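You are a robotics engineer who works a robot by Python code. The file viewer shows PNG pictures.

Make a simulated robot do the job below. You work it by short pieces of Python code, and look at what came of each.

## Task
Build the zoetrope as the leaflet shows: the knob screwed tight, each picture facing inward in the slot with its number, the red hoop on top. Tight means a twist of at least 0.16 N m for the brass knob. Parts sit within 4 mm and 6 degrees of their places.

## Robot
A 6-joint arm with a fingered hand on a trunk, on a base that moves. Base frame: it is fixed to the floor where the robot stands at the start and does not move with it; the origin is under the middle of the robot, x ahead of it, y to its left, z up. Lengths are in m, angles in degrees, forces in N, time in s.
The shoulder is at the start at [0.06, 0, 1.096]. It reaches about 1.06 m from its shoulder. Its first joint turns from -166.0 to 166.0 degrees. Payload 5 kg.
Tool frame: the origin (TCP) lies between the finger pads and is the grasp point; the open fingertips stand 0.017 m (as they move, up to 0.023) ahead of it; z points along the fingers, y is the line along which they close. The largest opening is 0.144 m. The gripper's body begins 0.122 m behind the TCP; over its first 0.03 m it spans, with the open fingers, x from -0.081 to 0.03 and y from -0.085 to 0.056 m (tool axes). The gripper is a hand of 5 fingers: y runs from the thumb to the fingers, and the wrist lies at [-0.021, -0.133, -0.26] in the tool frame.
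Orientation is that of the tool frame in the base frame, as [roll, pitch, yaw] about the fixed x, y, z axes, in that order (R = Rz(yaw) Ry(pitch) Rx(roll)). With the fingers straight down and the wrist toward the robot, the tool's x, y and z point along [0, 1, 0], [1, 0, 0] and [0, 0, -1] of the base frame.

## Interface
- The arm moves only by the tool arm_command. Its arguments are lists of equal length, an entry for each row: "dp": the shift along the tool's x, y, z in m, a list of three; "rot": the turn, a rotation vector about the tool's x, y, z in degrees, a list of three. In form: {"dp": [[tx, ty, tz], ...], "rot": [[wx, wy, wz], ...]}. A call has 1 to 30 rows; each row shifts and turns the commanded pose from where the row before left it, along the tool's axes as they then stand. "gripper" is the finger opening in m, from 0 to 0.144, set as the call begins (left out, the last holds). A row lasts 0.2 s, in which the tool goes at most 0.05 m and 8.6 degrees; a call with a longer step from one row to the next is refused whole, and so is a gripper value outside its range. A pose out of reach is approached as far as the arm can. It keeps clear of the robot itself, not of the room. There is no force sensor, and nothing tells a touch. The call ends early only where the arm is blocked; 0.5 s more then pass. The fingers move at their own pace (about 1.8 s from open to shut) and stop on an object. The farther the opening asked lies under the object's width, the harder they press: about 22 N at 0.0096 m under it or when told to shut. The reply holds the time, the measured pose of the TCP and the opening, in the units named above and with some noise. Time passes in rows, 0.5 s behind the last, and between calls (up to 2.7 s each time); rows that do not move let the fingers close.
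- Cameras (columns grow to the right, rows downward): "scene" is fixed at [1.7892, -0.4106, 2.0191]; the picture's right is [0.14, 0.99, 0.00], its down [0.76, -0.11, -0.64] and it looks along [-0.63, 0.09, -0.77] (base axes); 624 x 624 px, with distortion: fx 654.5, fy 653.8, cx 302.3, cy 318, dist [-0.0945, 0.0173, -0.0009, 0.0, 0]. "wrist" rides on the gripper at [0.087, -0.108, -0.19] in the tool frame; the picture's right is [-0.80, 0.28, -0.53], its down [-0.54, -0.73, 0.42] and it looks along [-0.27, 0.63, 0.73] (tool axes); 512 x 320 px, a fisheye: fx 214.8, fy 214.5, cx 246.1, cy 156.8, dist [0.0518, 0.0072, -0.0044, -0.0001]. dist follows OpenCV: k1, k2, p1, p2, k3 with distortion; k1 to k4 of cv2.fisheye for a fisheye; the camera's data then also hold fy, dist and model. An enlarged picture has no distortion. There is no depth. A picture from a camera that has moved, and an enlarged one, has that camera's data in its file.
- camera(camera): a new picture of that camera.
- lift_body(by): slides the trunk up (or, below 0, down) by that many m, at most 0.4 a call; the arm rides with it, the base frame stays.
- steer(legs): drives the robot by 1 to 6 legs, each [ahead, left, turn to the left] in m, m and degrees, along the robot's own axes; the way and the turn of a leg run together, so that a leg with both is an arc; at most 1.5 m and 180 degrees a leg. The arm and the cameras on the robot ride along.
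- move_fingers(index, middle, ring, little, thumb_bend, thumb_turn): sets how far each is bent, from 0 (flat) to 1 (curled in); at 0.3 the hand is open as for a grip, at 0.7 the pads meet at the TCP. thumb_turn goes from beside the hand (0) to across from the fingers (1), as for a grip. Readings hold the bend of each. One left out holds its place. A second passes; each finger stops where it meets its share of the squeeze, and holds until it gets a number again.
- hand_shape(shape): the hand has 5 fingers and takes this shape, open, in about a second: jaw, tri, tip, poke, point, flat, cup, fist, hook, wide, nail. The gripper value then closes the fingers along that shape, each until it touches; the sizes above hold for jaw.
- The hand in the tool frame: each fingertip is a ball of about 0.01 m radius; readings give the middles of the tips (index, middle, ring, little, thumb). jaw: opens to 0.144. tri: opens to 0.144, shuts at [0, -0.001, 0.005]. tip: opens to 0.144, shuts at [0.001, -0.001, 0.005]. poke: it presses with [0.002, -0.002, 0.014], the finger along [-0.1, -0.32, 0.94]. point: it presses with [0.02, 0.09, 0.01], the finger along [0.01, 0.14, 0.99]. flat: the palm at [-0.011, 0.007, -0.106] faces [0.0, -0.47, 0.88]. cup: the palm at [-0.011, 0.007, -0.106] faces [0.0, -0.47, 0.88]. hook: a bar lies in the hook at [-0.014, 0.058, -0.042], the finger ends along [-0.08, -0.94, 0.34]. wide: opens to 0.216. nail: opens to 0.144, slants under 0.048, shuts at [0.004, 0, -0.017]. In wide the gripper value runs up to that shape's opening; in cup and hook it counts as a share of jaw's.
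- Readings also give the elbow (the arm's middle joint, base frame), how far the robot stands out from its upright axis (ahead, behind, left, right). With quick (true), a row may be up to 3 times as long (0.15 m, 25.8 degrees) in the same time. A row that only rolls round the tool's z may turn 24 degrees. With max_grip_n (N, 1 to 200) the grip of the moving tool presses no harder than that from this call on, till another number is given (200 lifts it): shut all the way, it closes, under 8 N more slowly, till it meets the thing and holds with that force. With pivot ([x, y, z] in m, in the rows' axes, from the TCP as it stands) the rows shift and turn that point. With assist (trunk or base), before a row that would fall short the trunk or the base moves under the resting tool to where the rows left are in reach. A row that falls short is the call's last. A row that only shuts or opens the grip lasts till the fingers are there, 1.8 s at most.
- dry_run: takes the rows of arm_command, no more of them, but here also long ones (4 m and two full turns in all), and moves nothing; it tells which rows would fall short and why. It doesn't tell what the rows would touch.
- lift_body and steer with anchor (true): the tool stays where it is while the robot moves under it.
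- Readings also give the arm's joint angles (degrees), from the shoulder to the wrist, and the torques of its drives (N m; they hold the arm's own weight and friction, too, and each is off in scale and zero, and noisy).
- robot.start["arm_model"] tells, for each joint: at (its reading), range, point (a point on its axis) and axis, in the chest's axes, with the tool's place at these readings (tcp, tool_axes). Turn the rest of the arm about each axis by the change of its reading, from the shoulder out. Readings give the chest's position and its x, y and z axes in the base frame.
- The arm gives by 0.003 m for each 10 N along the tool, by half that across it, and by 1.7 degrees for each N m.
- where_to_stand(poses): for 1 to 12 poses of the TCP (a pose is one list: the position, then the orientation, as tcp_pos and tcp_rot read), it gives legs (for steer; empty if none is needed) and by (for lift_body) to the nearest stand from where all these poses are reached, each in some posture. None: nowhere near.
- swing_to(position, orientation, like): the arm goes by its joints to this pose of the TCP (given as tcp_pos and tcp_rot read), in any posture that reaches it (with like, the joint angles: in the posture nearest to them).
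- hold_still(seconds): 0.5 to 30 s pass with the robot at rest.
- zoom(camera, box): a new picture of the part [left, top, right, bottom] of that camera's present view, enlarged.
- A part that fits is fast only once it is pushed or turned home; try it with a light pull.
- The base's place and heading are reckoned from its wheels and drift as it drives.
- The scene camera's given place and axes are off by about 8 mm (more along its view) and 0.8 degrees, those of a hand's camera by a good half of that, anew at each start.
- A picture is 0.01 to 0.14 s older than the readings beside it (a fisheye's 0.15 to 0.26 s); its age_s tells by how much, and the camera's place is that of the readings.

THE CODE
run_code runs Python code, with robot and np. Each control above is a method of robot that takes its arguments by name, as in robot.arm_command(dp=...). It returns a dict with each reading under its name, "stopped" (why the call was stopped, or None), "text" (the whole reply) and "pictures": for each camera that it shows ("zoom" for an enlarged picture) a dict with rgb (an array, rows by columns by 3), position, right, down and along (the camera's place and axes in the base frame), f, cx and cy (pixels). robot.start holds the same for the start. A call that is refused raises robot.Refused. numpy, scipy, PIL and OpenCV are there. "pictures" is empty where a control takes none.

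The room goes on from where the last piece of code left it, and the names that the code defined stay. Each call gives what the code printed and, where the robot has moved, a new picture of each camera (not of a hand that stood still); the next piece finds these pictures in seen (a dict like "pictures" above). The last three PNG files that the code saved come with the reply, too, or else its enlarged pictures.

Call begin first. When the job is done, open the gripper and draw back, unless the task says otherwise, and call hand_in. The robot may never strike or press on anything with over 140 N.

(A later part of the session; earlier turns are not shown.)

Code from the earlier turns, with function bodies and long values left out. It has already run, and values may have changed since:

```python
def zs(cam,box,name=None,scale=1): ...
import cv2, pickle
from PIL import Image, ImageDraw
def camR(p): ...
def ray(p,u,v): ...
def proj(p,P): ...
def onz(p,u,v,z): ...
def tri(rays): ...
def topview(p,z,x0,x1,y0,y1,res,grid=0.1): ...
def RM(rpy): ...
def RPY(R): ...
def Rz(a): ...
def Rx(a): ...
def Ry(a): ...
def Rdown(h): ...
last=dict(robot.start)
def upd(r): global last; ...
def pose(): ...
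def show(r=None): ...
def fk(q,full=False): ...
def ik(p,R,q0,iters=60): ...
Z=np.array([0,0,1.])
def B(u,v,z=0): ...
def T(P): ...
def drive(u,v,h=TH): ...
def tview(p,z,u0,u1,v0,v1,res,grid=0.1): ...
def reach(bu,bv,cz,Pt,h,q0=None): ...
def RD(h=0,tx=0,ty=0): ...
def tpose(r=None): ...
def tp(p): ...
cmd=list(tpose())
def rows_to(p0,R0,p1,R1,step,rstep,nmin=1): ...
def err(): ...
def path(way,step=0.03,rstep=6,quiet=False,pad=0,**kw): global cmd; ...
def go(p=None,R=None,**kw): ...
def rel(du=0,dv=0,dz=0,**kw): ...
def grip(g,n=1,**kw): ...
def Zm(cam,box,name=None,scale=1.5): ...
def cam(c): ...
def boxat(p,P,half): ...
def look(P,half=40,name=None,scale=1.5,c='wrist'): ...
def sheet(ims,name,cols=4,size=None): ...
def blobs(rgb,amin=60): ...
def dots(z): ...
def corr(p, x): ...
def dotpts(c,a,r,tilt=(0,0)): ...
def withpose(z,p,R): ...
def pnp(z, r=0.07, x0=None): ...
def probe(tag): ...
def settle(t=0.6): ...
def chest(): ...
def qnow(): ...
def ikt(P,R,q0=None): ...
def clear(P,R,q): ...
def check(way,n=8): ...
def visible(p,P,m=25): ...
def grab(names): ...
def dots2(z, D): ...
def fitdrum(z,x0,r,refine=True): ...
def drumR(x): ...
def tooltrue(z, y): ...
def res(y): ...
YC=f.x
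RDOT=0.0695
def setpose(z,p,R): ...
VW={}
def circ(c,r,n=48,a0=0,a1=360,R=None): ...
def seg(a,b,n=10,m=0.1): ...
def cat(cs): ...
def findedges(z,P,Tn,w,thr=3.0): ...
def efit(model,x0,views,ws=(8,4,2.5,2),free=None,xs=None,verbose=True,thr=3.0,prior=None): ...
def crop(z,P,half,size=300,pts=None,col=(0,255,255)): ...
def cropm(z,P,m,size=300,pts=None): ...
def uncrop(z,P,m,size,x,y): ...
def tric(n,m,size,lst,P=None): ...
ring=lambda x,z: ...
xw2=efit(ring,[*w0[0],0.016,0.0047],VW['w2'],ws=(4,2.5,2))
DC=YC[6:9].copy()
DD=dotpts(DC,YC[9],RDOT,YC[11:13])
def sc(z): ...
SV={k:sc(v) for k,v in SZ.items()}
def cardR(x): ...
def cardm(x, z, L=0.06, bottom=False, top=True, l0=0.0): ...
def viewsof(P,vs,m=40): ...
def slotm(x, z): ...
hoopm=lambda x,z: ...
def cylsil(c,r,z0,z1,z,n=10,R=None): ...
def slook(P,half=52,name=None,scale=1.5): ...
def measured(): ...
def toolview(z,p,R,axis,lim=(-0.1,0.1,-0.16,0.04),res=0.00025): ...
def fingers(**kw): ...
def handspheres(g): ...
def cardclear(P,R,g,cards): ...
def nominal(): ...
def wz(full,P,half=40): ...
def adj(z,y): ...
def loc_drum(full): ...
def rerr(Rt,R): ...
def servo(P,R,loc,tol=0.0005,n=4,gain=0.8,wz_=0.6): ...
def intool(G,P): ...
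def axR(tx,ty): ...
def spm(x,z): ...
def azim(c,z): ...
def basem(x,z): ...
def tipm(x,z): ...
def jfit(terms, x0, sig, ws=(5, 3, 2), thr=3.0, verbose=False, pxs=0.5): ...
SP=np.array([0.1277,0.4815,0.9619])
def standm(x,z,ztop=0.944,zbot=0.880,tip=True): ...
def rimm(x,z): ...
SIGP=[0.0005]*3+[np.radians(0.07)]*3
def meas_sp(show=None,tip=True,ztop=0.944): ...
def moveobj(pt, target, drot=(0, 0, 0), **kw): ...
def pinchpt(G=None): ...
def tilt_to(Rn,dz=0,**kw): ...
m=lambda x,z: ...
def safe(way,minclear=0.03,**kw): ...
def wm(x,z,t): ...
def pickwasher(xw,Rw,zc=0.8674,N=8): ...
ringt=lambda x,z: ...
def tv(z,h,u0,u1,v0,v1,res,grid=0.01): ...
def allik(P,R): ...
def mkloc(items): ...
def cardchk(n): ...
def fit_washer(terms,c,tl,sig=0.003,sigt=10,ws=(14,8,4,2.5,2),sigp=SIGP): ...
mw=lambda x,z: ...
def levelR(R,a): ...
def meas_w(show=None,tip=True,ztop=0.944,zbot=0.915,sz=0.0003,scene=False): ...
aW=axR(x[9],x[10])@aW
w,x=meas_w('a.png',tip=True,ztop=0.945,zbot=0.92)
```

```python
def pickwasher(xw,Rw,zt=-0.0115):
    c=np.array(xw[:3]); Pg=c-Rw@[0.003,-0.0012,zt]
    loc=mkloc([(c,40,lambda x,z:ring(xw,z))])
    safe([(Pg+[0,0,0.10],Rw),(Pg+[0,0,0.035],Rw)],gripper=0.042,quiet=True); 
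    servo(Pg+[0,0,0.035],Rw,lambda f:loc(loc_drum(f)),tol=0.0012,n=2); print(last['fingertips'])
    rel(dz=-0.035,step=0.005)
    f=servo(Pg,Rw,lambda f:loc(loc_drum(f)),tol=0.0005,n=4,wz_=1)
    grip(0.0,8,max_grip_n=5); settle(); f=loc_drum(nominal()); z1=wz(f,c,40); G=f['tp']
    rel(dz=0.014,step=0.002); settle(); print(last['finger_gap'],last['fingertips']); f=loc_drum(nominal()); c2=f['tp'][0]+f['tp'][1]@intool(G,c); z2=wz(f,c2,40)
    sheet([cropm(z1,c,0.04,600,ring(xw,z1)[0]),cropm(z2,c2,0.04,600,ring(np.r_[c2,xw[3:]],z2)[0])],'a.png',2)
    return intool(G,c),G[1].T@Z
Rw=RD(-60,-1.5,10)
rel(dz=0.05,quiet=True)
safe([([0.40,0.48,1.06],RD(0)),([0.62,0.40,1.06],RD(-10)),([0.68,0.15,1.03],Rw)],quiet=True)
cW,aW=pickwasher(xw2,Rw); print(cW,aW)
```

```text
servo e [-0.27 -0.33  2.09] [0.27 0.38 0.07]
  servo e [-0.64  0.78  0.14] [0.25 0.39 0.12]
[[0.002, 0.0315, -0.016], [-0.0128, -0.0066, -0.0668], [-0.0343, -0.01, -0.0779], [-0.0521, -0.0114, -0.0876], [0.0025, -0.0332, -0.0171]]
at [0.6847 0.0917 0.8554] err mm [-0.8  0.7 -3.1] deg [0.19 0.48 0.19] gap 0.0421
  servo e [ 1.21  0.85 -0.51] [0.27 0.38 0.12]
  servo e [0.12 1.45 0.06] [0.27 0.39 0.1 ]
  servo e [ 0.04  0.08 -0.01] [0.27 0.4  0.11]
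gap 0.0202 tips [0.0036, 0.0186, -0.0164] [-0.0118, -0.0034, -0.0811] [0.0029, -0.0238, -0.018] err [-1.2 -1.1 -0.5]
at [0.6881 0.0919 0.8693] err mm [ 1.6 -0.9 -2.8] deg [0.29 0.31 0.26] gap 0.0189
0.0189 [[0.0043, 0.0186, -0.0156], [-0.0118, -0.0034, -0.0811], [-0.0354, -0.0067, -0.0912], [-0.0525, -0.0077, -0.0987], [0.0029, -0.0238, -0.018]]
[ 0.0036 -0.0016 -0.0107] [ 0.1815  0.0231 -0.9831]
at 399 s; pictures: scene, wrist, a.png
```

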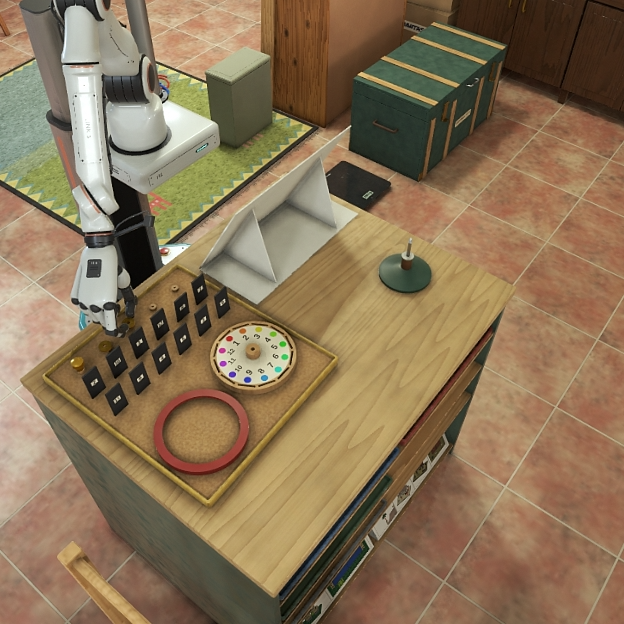

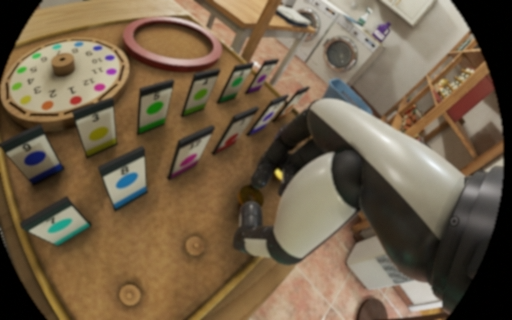

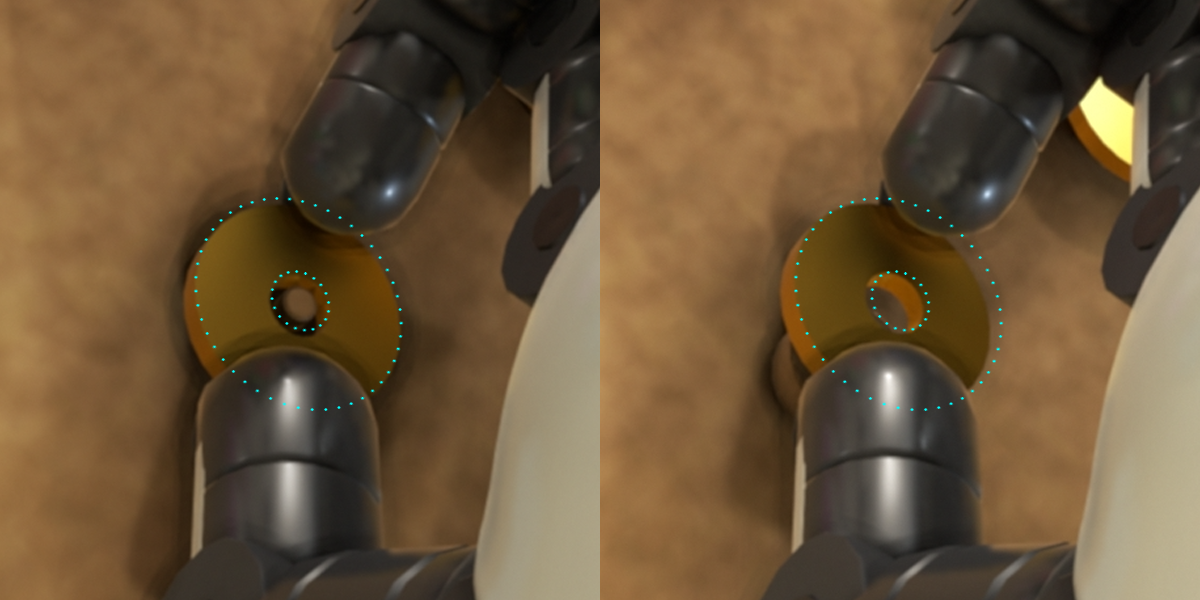

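```python
def inhand_w(name='a.png'):
    global cW,aW
    settle(); f=loc_drum(nominal()); p,R=f['tp']; c=p+R@[0.0035,-0.002,-0.009]
    z=wz(f,c,40); s=slook(c,26)
    x,q=fit_washer([(z,mw),(s,mw)],c,[0,0],sigp=[0]*6); cW=intool((p,R),x[6:9]); aW=R.T@(axR(*x[9:11])@Z); print(cW,aW,q,last['finger_gap'])
    sheet([cropm(z,c,0.035,600,mw(x,z)[0]),cropm(s,c,0.035,600,mw(x,s)[0])],name,2)
rel(dz=0.06,step=0.008,quiet=True); rel(dz=0.07,step=0.012,quiet=True)
safe([([0.68,0.25,1.03],RD(-90))],step=0.015,rstep=4); inhand_w()
```

```text
at [0.6825 0.2467 1.027 ] err mm [ 2.5 -3.3 -3. ] deg [0.4 0.4 0.2] gap 0.0188
[ 0.0044 -0.0023 -0.01  ] [ 0.0922  0.099  -0.9908] [(45, 0.56), (72, 0.71)] 0.0188
at 406 s; pictures: scene, wrist, a.png
```

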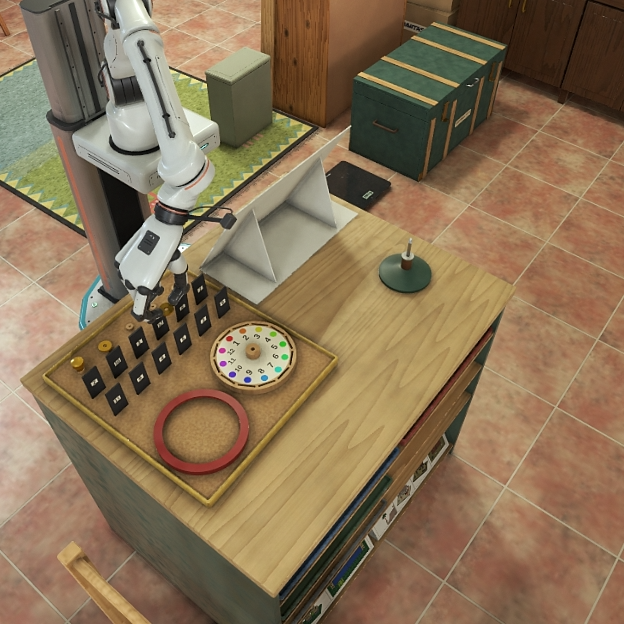

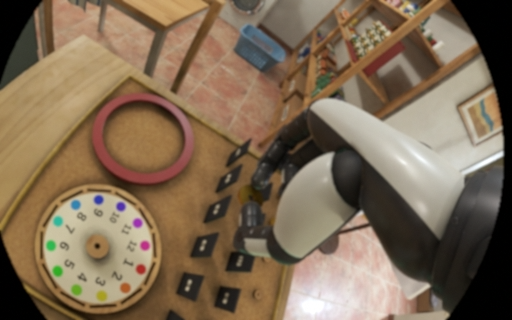

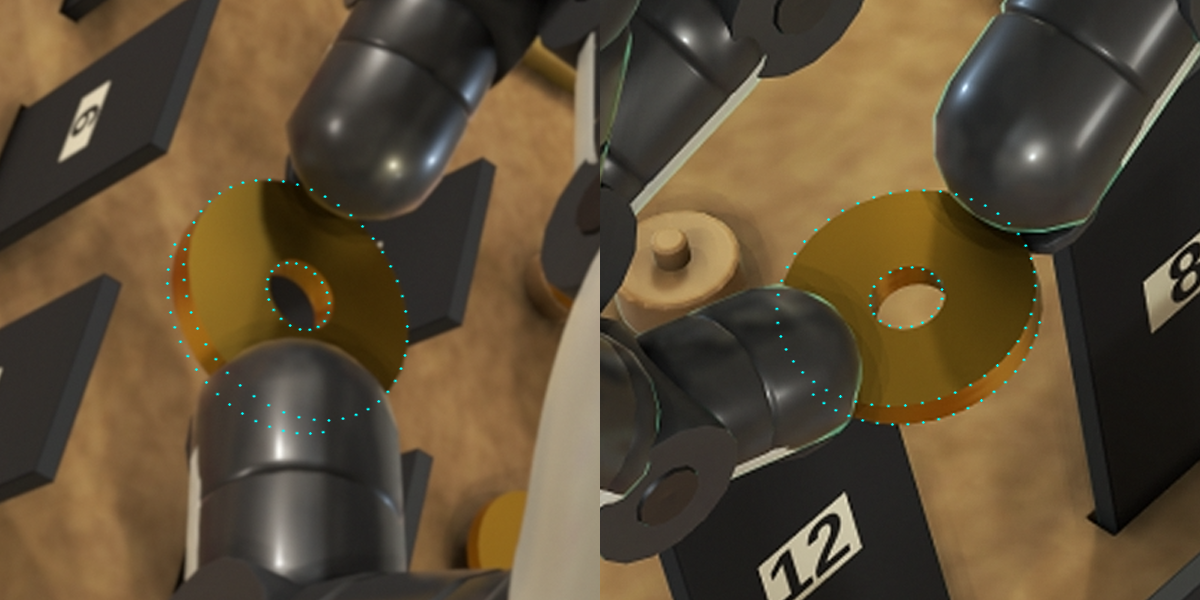

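```python
def washer_to_tip(h=10,zbot=0.909):
    global cW,aW
    cW=cW+np.array([-0.0002,0.0003,0.0007])
    Rp=levelR(RD(h),aW); Pp=SP+[0,0,0.025]-Rp@cW
    safe([([0.60,0.42,1.06],levelR(RD(-10),aW)),([0.40,0.48,1.06],Rp),([Pp[0],Pp[1],1.06],Rp),(Pp,Rp)],step=0.018,rstep=4)
    kw=dict(ztop=0.925,zbot=zbot)
    w,x=meas_w(tip=False,**kw); aW=axR(x[9]*0.5,x[10]*0.5)@aW
    moveobj(w[:3],SP+[0,0,0.0085],(-w[3]*0.5,-w[4]*0.5,0),step=0.005,quiet=True)
    for i in range(3):
        w,x=meas_w('a.png',tip=False,**kw)
        if np.linalg.norm((w[:3]-SP)[:2])<0.0009: break
        moveobj(w[:3],SP+[0,0,0.007],quiet=True)
    if np.linalg.norm((w[:3]-SP)[:2])<0.0012:
        moveobj(w[:3],np.r_[(w[:2]+SP[:2])/2,SP[2]-0.004],step=0.002,quiet=True)
        w,x=meas_w('a.png',tip=True,**kw)
    return w,x
w,x=washer_to_tip()
```

```text
at [0.1322 0.4814 0.9822] err mm [ 1.7 -3.5  4.7] deg [0.41 0.49 0.09] gap 0.0187
washer-SP [ 1.78 -2.93 27.54] tilt [-0.3  5.7] in tool [ 3.72 -2.11 -9.11] [-0.5  5.4] [(67, 0.84), (27, 0.78), (53, 0.96)] gap 0.0187
washer-SP [-0.19  0.12  7.19] tilt [-1.8  2.4] in tool [ 3.52 -2.2  -8.97] [1.6 2.9] [(67, 0.85), (24, 0.75), (51, 0.98)] gap 0.0177
washer-SP [-0.76  0.21 -3.64] tilt [-1.5  2.4] in tool [ 3.53 -2.21 -8.98] [1.5 2.9] [(62, 0.85), (33, 0.73), (51, 0.9)] gap 0.0181
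at 423 s; pictures: scene, wrist, a.png
```

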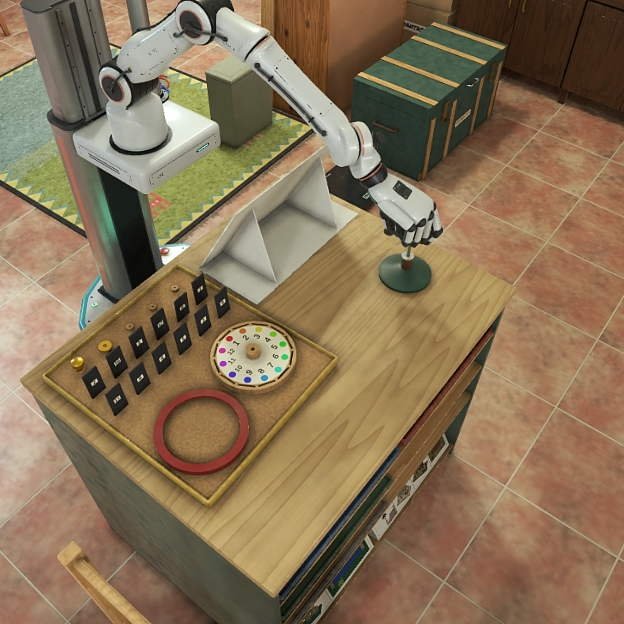

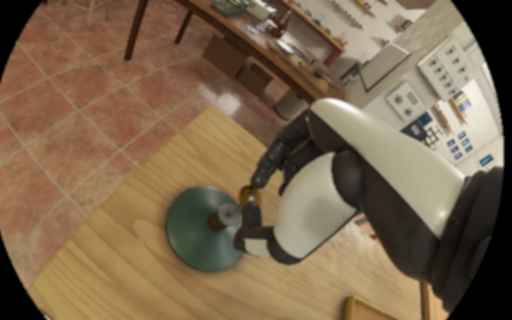

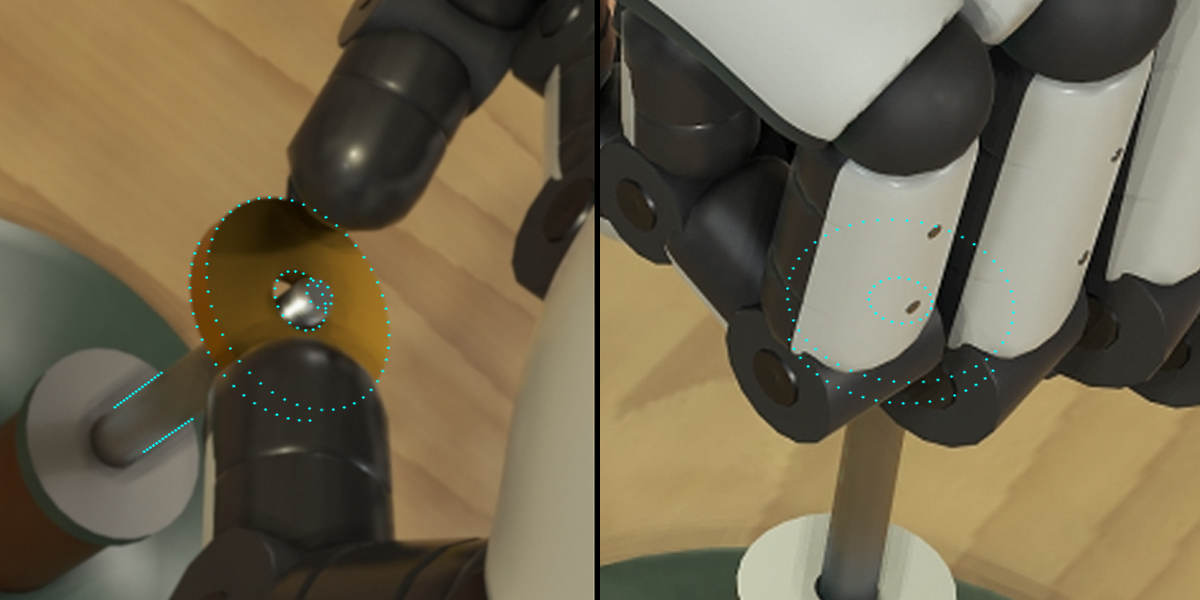

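```python
aW=axR(x[9],x[10])@aW
moveobj(w[:3],SP+[0,0,-0.008],(-w[3],-w[4],0),quiet=True); w,x=meas_w(tip=True,ztop=0.922,zbot=0.909)
moveobj(w[:3],np.r_[w[:2]*0.4+SP[:2]*0.6,SP[2]-0.017],step=0.0015,quiet=True); w,x=meas_w('a.png',tip=True,ztop=0.92,zbot=0.909)
if abs(w[2]-(SP[2]-0.017))<0.002 and abs(x[9])<6 and abs(x[10])<6:
    moveobj(w[:3],np.r_[w[:2]*0.5+SP[:2]*0.5,0.928],step=0.003,quiet=True); w,x=meas_w(tip=True,ztop=0.945,zbot=0.935)
    moveobj(w[:3],np.r_[w[:2]*0.5+SP[:2]*0.5,0.9135],step=0.003,quiet=True); w,x=meas_w('a.png',tip=True,ztop=0.945,zbot=0.92)
    if abs(w[2]-0.9135)<0.003:
        grip(0.046,6); rel(dz=0.1,step=0.01); settle()
        s=slook(SP-[0,0,0.05],30); Image.fromarray(cropm(s,SP-[0,0,0.045],0.06,700)).save('b.png')
        efit(lambda x,z:wm(x,z,0.004),[SP[0],SP[1],0.909,0,0],[s],free=[2],ws=(4,2))
```

```text
washer-SP [ 0.54 -0.23 -7.75] tilt [2.1 0.5] in tool [ 3.54 -2.34 -9.08] [-2.5 -0.1] [(65, 0.85), (39, 0.51), (51, 0.92)] gap 0.0191
washer-SP [  0.81   0.56 -17.76] tilt [1.8 1. ] in tool [ 3.54 -2.02 -9.28] [-2.4  0.2] [(60, 0.78), (31, 0.71), (49, 0.94)] gap 0.0196
washer-SP [  0.07   0.64 -33.95] tilt [0.3 0.5] in tool [ 3.74 -2.06 -9.03] [-0.7  0.2] [(54, 0.81), (41, 0.71), (46, 0.96)] gap 0.0182
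washer-SP [  0.03   0.63 -47.81] tilt [0.6 0.1] in tool [ 3.66 -2.14 -9.  ] [-0.9 -0.2] [(50, 0.78), (42, 0.93), (50, 0.84)] gap 0.0182
gap 0.044 tips [0.0026, 0.033, -0.0159] [-0.0128, -0.0051, -0.0672] [0.0024, -0.0339, -0.0179] err [-0.7 -2.3  0.3]
at [0.1307 0.4836 1.0056] err mm [ 0.8 -3.9  2.2] deg [-0.08  0.28  0.14] gap 0.0443
fit [0.1277 0.4815 0.9087 0.     0.    ] med|r| 0.29 inl 0.77 n 79
at 436 s; pictures: scene, wrist, a.png, b.png
```

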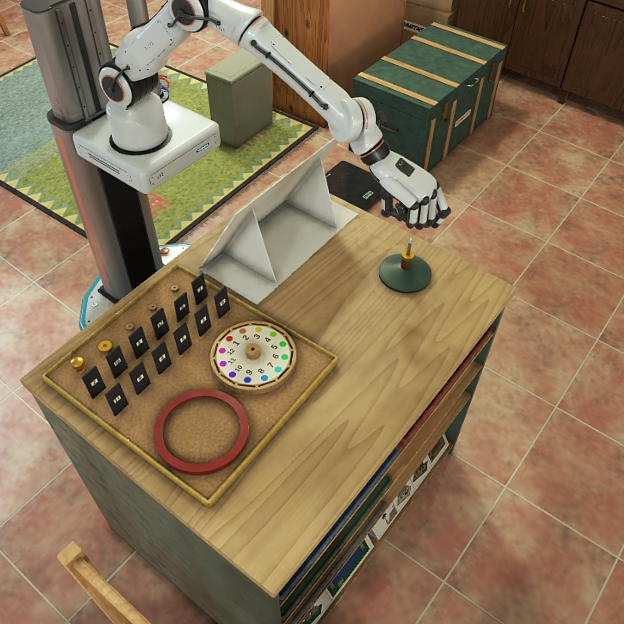

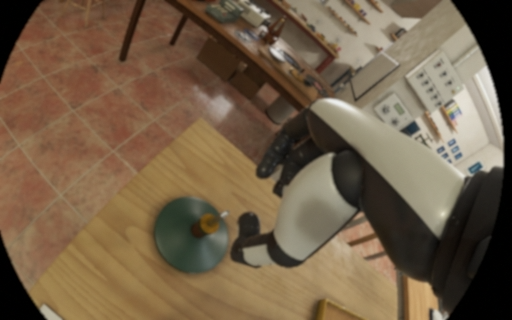

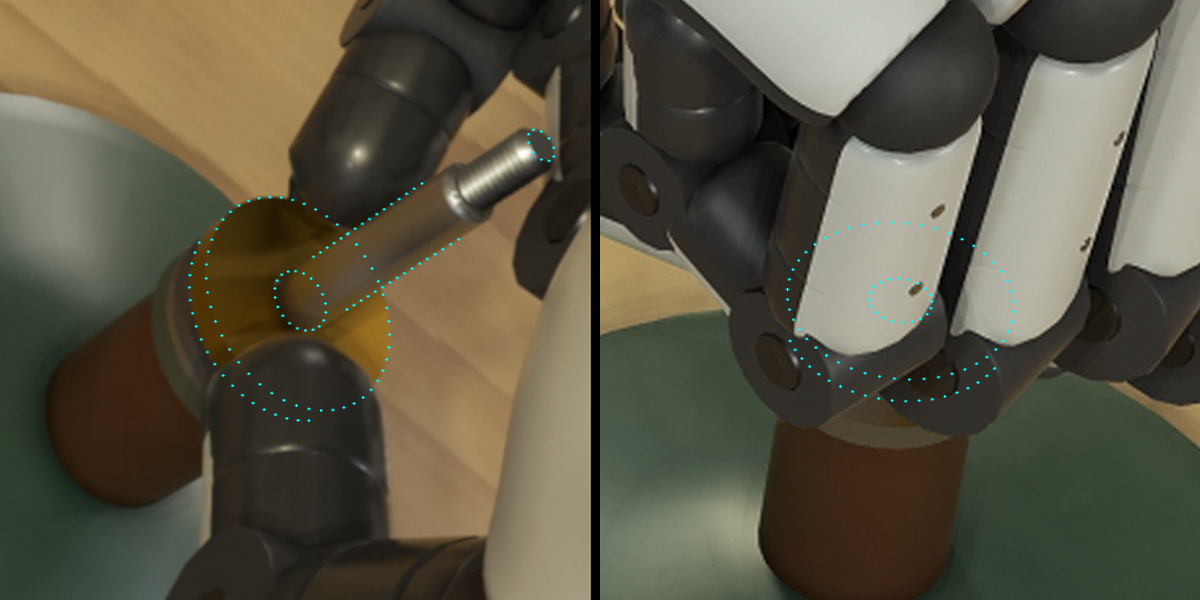

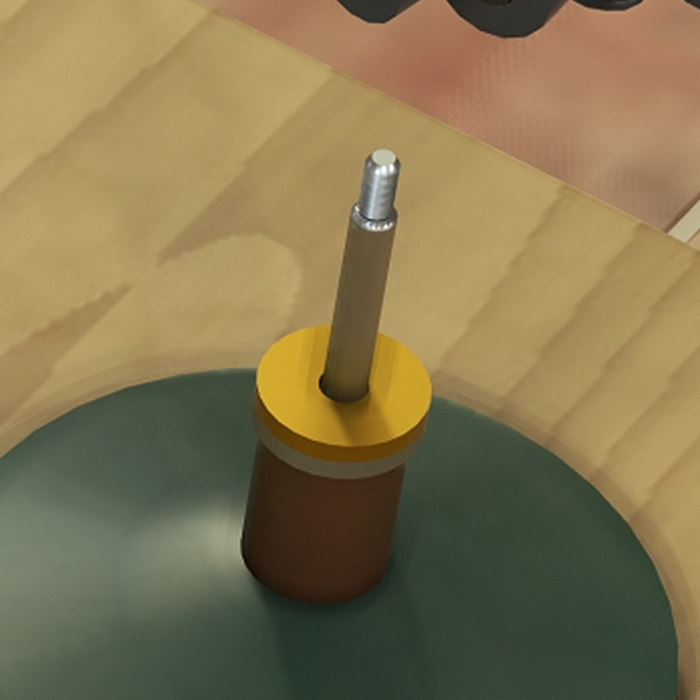

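```python
rel(dz=0.05,quiet=True); upd(robot.hand_shape(shape='tri'))
Rd=RD(30,-1.0,0); HUB=np.array([DC[0],DC[1],0.8923])
Pg=np.array([DC[0],DC[1],0.8879])-Rd@[0,0.0006,0.0048]
safe([([0.40,0.48,1.07],RD(10)),([0.57,0.42,1.05],Rd),(Pg+[0,0,0.05],Rd)],gripper=0.05); print(check([(Pg,Rd)]))
servo(Pg+[0,0,0.05],Rd,loc_drum,tol=0.0012,n=2); print(last['fingertips'])
rel(dz=-0.045,step=0.008); f=servo(Pg+[0,0,0.005],Rd,loc_drum,tol=0.0006,n=3)
rel(dz=-0.005,step=0.002); settle(); f=loc_drum(nominal()); print((f['tp'][0]-Pg)*1000,rerr(Rd,f['tp'][1]),last['fingertips'])
z=wz(f,HUB,45); s=slook(HUB,30); sheet([cropm(z,HUB,0.05,600),cropm(s,HUB,0.06,600)],'a.png',2)
```

```text
at [0.5697 0.3685 0.9415] err mm [ 0.5 -2.5 -1.2] deg [ 0.28  0.51 -0.  ] gap 0.0508
{'clear': np.float64(0.06), 'ikerr': np.float64(0.0), 'j5': 58, 'q': array([  34.,   55.,   67.,   31.,   58., -109.])}
  servo e [-0.76  1.71  1.75] [ 0.36  0.5  -0.06]
  servo e [-0.01  0.36 -0.11] [ 0.32  0.47 -0.05]
[[0.0124, 0.035, 0.0056], [-0.0127, 0.0356, 0.005], [-0.0346, -0.0095, -0.0789], [-0.0521, -0.011, -0.0883], [-0.0001, -0.0372, 0.0042]]
at [0.5694 0.3711 0.8981] err mm [ 0.8 -1.2 -1. ] deg [ 0.37  0.56 -0.1 ] gap 0.0508
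few dots 4
  servo e [ 0.28 -0.58 -0.2 ] [ 0.34  0.41 -0.05]
few dots 4
  servo e [ 0.17 -0.62 -0.2 ] [ 0.34  0.4  -0.05]
few dots 4
  servo e [ 0.17 -0.62 -0.2 ] [ 0.33  0.4  -0.04]
at [0.5696 0.37   0.8928] err mm [ 0.5 -1.4 -1. ] deg [ 0.42  0.47 -0.1 ] gap 0.0508
few dots 4
[-0.0055 -1.5362  0.3987] [ 0.3026  0.4736 -0.1136] [[0.0124, 0.035, 0.0056], [-0.0127, 0.0356, 0.005], [-0.0346, -0.0095, -0.0789], [-0.0521, -0.011, -0.0883], [-0.0001, -0.0372, 0.0042]]
at 449 s; pictures: scene, wrist, a.png
```

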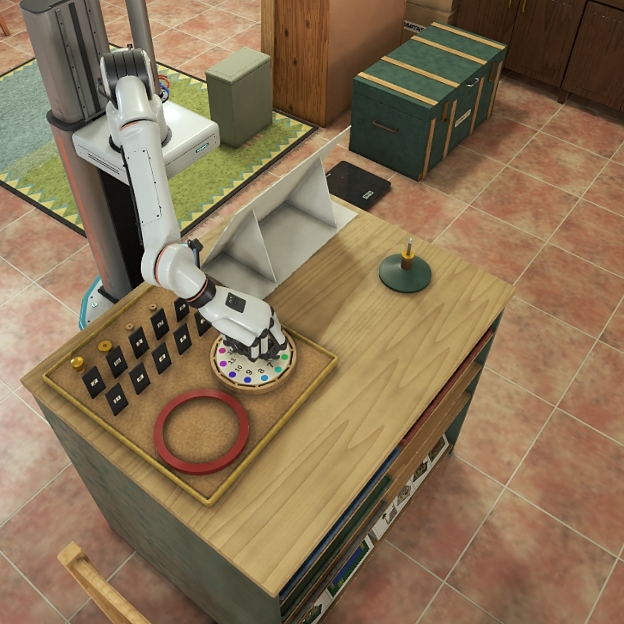

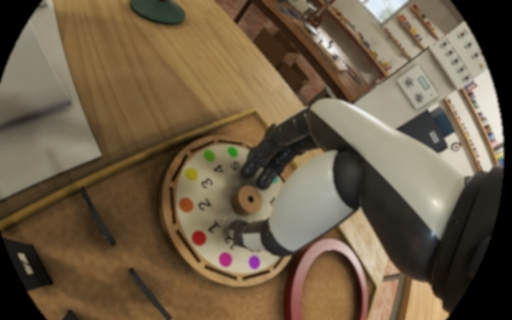

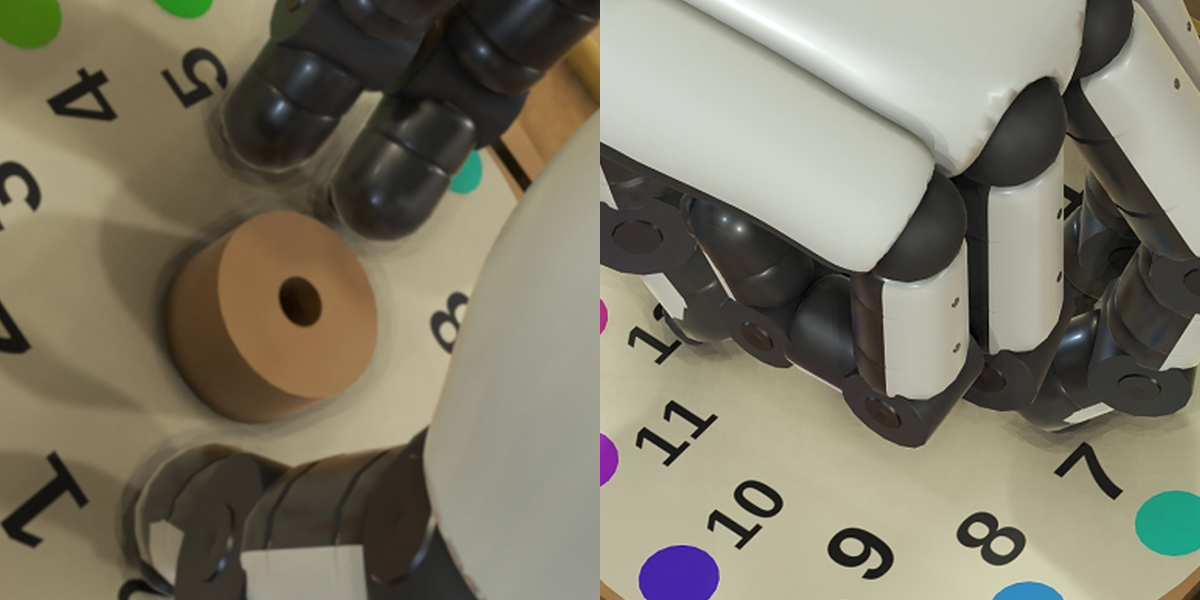

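```python
def drumm(x,z,rd=None,slots=True,hub=True,skip=()):
    # x: centre of top face(3), yaw, tilt x, tilt y (deg)
    R=axR(x[4],x[5])@Rz(x[3]); c=np.array(x[:3]); return c+DM[0]@R.T,DM[1]@R.T
xr=efit(lambda x,z:cat([circ(d,x[0],16) for d in DD]),[0.0075],VW['drum'][:8]+[SV['drum']],ws=(4,2)); RD_=xr[0]
d0=dotpts([0,0,0],0,RDOT)
DM=cat([circ(d,RD_,14) for d in d0]+[slotm([0,0,-0.0005,0,0.084,0.038,0.004],None)])
XD0=np.r_[DC,YC[9],np.degrees(YC[11:13])]
def drumzoom(full,x,pad=6):
    uv=proj(full,circ(x[:3],0.09,24)[0]); c=(uv.min(0)+uv.max(0))/2; half=min(150,(uv.max(0)-uv.min(0)).max()/2+pad)
    xx=np.clip(c[0],half,512-half);yy=np.clip(c[1],half,320-half)
    return setpose(Zm('wrist',[xx-half,yy-half,xx+half,yy+half]),*full['tp'])
def loc_drum2(full,X=None):
    X=XD0 if X is None else X
    x,q=jfit([(drumzoom(full,X),lambda x,z:drumm(X,z))],np.zeros(6),SIGP,ws=(6,3,2),thr=6); o=adj(full,x); o['q']=q; return o
f=servo(Pg-[0,0,0.0003],Rd,loc_drum2,tol=0.0005,n=3); print(f['q'])
grip(0.0,8,max_grip_n=16); settle(); 
f=nominal(); f=loc_drum2(f); GRASP=f['tp']; print((GRASP[0]-Pg)*1000); z1=wz(f,HUB,45)
rel(dz=0.008,step=0.002); settle(1.0); print(last['finger_gap'],last['fingertips'])
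f=loc_drum2(nominal()); print('tool rel. to drum',(f['tp'][0]-Pg)*1000,f['q'])
z2=wz(nominal(),HUB+[0,0,0.008],45); s=slook(HUB,60)
sheet([z1,z2,cv2.resize(s['rgb'],(512,512))],'a.png',3)
```

```text
fit [0.0076] med|r| 0.17 inl 0.95 n 1728
  servo e [ 0.15  0.96 -0.08] [ 0.31  0.45 -0.06]
  servo e [ 0.09  0.94 -0.1 ] [ 0.32  0.44 -0.06]
  servo e [ 0.16 -0.09 -0.14] [ 0.35  0.45 -0.04]
[(213, 0.96)]
gap 0.0201 tips [0.0118, 0.0176, 0.0063] [-0.0119, 0.0199, 0.0052] [-0.0003, -0.0201, 0.0039] err [ 0.6 -1.8 -0.8]
[-0.2256 -0.7979 -0.3271]
at [0.5689 0.3704 0.8991] err mm [-0.3 -2.6 -2.5] deg [ 0.28  0.51 -0.  ] gap 0.0175
0.0177 [[0.0131, 0.0158, 0.0054], [-0.0129, 0.0199, 0.0055], [-0.0358, -0.0056, -0.0945], [-0.0521, -0.0083, -0.1016], [0.0007, -0.018, 0.003]]
tool rel. to drum [ 0.3386 -1.4253  4.593 ] [(104, 0.56)]
at 458 s; pictures: scene, wrist, a.png
```

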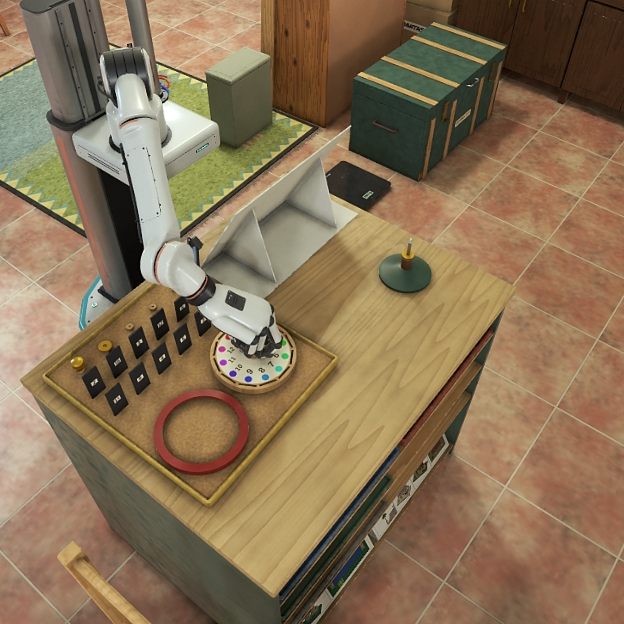

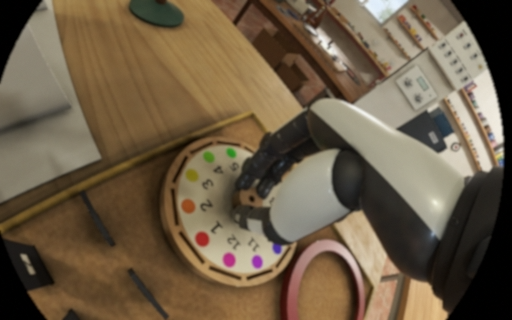

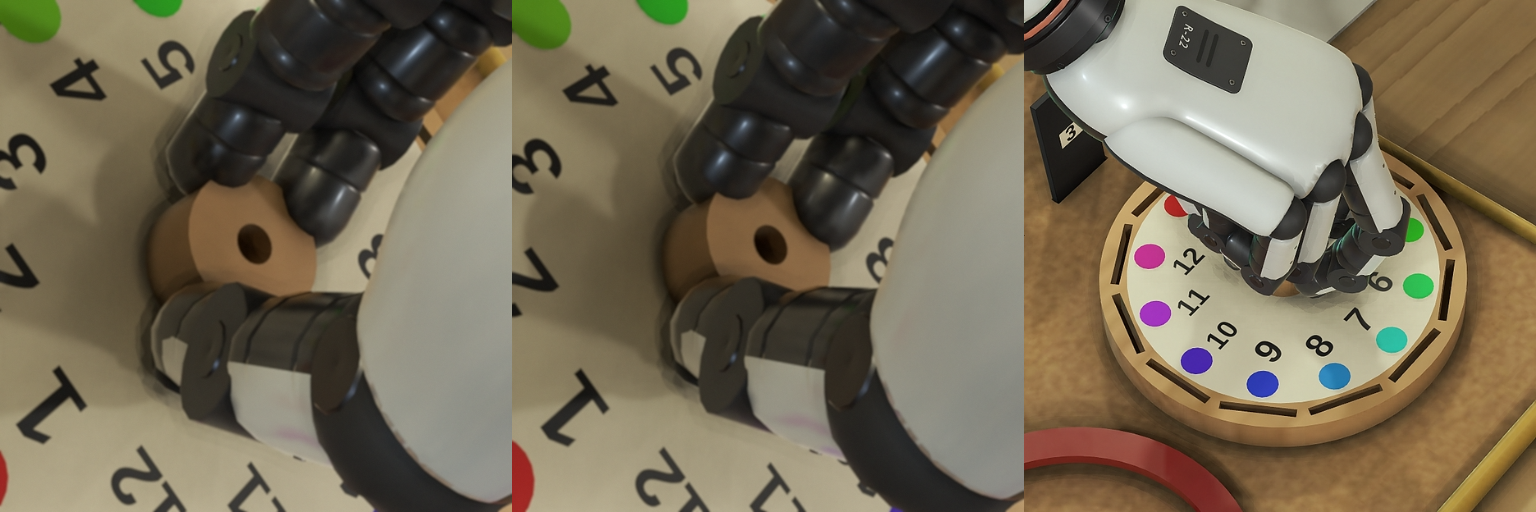

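```python
def fit_drum(X,sig=(0.003,3,3),ws=(12,7,4,2.5,2),scene=True,f=None,show=None,sigp=SIGP,extra=()):
    f=f or nominal(); z=drumzoom(f,X); terms=[(z,lambda x,z:drumm(x[6:12],z))]
    if scene: s=slook(X[:3],52); terms.append((s,terms[0][1]))
    x,q=jfit(terms+list(extra),np.r_[np.zeros(6),X],list(sigp)+[sig[0]]*3+[sig[1]]+[sig[2]]*2,ws=ws,thr=6)
    za=adj(z,x[:6]); Xn=x[6:12]
    if show: sheet([cropm(v,Xn[:3],0.11,700,drumm(Xn,v)[0]) for v in ([za,s] if scene else [za])],show,2)
    return Xn,za['tp'],q
X,G,q=fit_drum(XD0+[0,0,0.005,0,0,0],show='a.png'); print(X-XD0,q); hubt=X[:3]+axR(X[4],X[5])@Z*0.0175
print('hub top in tool',intool(G,hubt),'at grasp',intool(GRASP,HUB),G[0]-GRASP[0])
```

```text
[ 0.0009  0.0018  0.0066  1.4509 -2.8458 -0.5243] [(221, 0.98), (233, 0.59)]
hub top in tool [-0.0019  0.0027  0.0008] at grasp [-0.0006  0.0013  0.0001] [0.0004 0.0007 0.0073]
at 458 s; pictures: a.png
```

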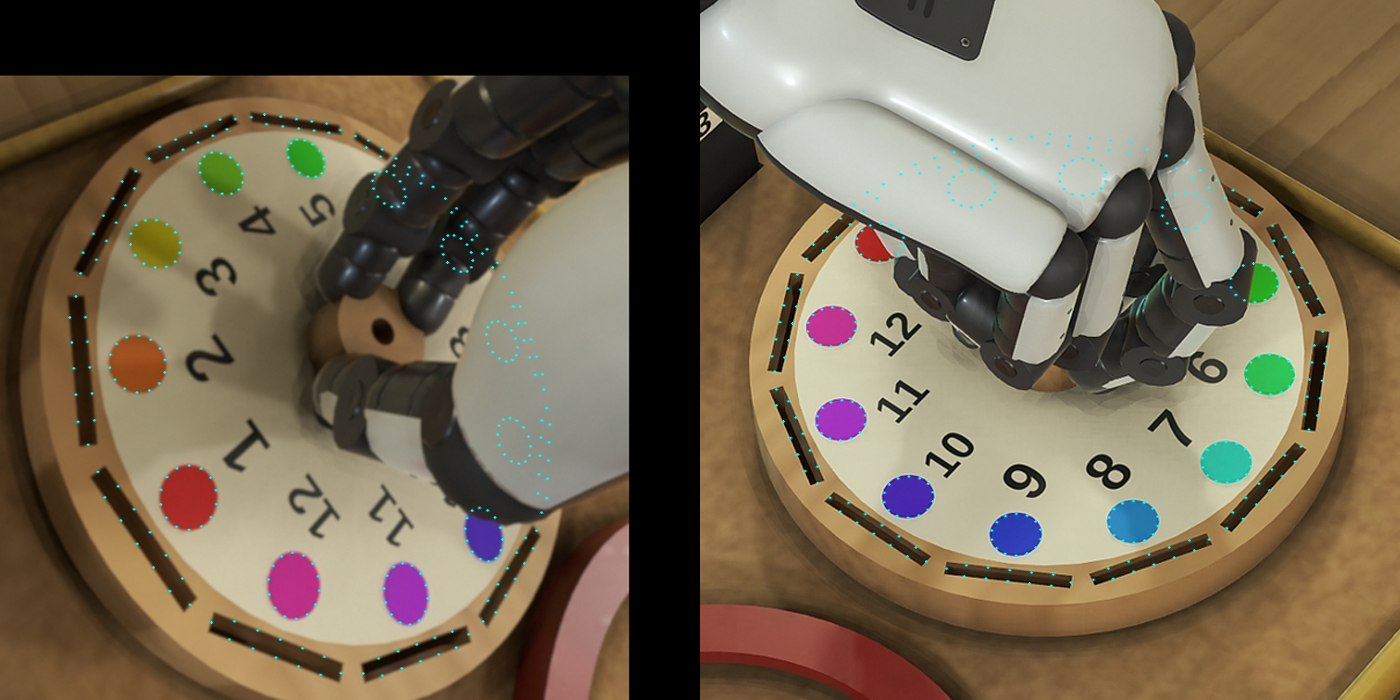

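```python
def drum_in_hand(show=None,scene=True,**kw):
    global XH
    settle(0.5); f=nominal(); p,R=f['tp']; c=p+R@XH[0]; Rw_=R@XH[1]
    X0=R2X(c,Rw_); X,G,q=fit_drum(X0,f=f,show=show,scene=scene,**kw)
    Rw_=axR(X[4],X[5])@Rz(X[3]); XH=(intool(G,X[:3]),G[1].T@Rw_)
    print('drum',X.round(4),'hub top in tool',(intool(G,X[:3]+Rw_@Z*0.0175)*1000).round(2),'axis in tool',(XH[1]@Z).round(3),q,'gap',last['finger_gap']); return X,G
def R2X(c,R):
    a=R@Z; ax=np.cross(Z,a); ang=np.degrees(ax/(np.linalg.norm(ax)+1e-12)*np.arcsin(np.linalg.norm(ax)))
    Ry_=axR(ang[0],ang[1]).T@R; return np.r_[c,np.degrees(np.arctan2(Ry_[1,0],Ry_[0,0])),ang[:2]]
XH=(intool(G,X[:3]),G[1].T@axR(X[4],X[5])@Rz(X[3]))
rel(dz=0.008,step=0.002,quiet=True); drum_in_hand()
settle(5); drum_in_hand()
path([(cmd[0]+[0,0.015,0.004],None),(cmd[0]+[0.0,0,0],None)],step=0.008,quiet=True); X,G=drum_in_hand()
```

```text
drum [  0.57     0.3733   0.8921 -87.6118  -2.7759  -0.378 ] hub top in tool [-1.56  2.43  0.69] axis in tool [-0.015  0.072 -0.997] [(222, 0.97), (234, 0.64)] gap 0.0178
drum [  0.57     0.3733   0.8918 -86.8444  -3.4253  -0.0647] hub top in tool [-1.56  2.34  0.83] axis in tool [-0.026  0.079 -0.997] [(221, 0.97), (232, 0.59)] gap 0.0174
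drum [  0.5691   0.3736   0.8907 -86.7759  -3.5744  -0.0177] hub top in tool [-1.6   2.39  0.86] axis in tool [-0.027  0.08  -0.996] [(221, 0.97), (233, 0.58)] gap 0.0174
at 466 s; pictures: scene, wrist, 942_zoom.png, 946_zoom.png, 947_zoom.png
```

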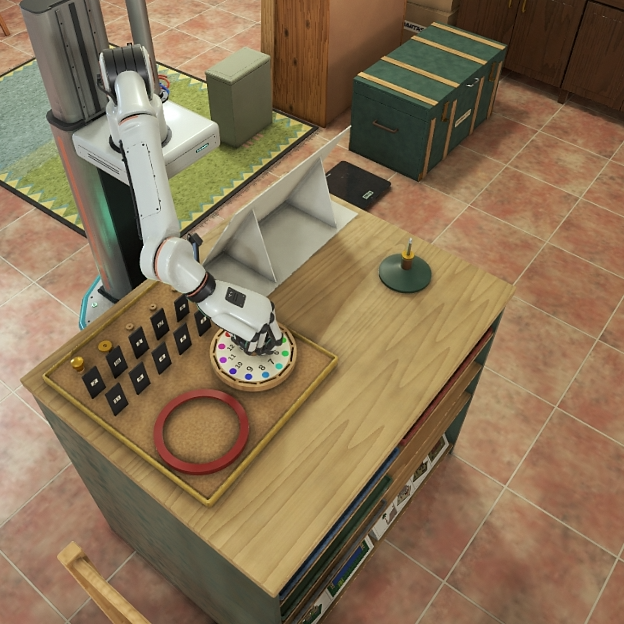

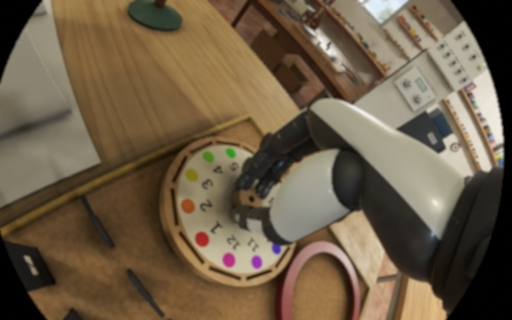

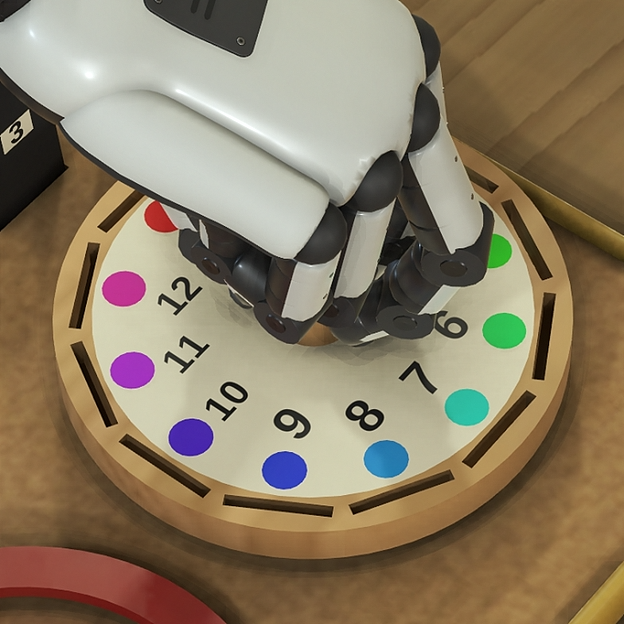

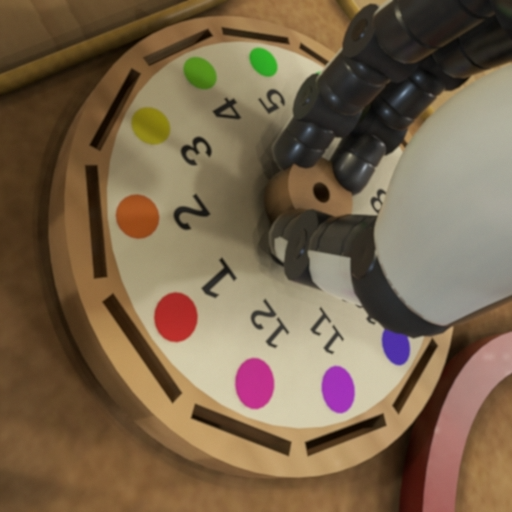

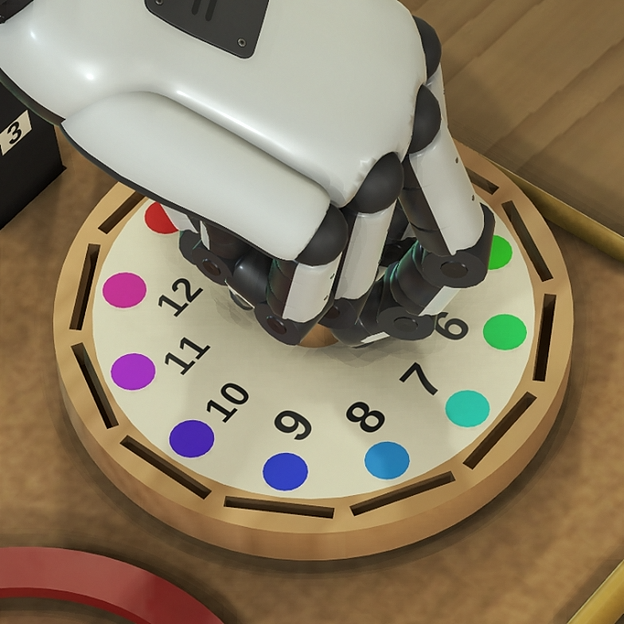

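```python
TD=0.0184
Rp=levelR(RD(20),XH[1]@Z); bt=XH[0]-XH[1]@Z*TD   # bottom centre in tool
def at(c,R): return (np.array(c)-R@bt,R)
R1=levelR(RD(30),XH[1]@Z)
safe([at([0.569,0.375,0.895],R1),at([0.52,0.48,0.895],R1),at([0.36,0.485,0.90],Rp)],step=0.014,rstep=2)
X,G=drum_in_hand(); bt=XH[0]-XH[1]@Z*TD; Rp=levelR(RD(20),XH[1]@Z)
safe([at([0.30,0.4815,0.985],Rp),at(SP+[0,0,0.022],Rp)],step=0.014,rstep=2)
X,G=drum_in_hand('a.png'); bot=X[:3]-axR(X[4],X[5])@Z*TD; print((bot-SP)*1000)
```

```text
at [0.3589 0.4787 0.9357] err mm [-0.4 -3.4 -0.8] deg [0.43 0.29 0.37] gap 0.0176
drum [  0.3605   0.4821   0.9183 -97.6333   0.5111  -0.4761] hub top in tool [-1.84  2.2   0.86] axis in tool [-0.013  0.083 -0.996] [(218, 0.98), (243, 0.73)] gap 0.0176
at [0.1275 0.477  1.0223] err mm [ 0.7 -1.8  1.9] deg [0.44 0.33 0.24] gap 0.0176
drum [  0.1289   0.4788   1.0038 -97.5878   0.0699   0.135 ] hub top in tool [-1.78  2.27  0.95] axis in tool [-0.012  0.09  -0.996] [(221, 0.96), (253, 0.78)] gap 0.0176
[ 1.1482 -2.6443 23.4808]
at 478 s; pictures: scene, wrist, a.png
```

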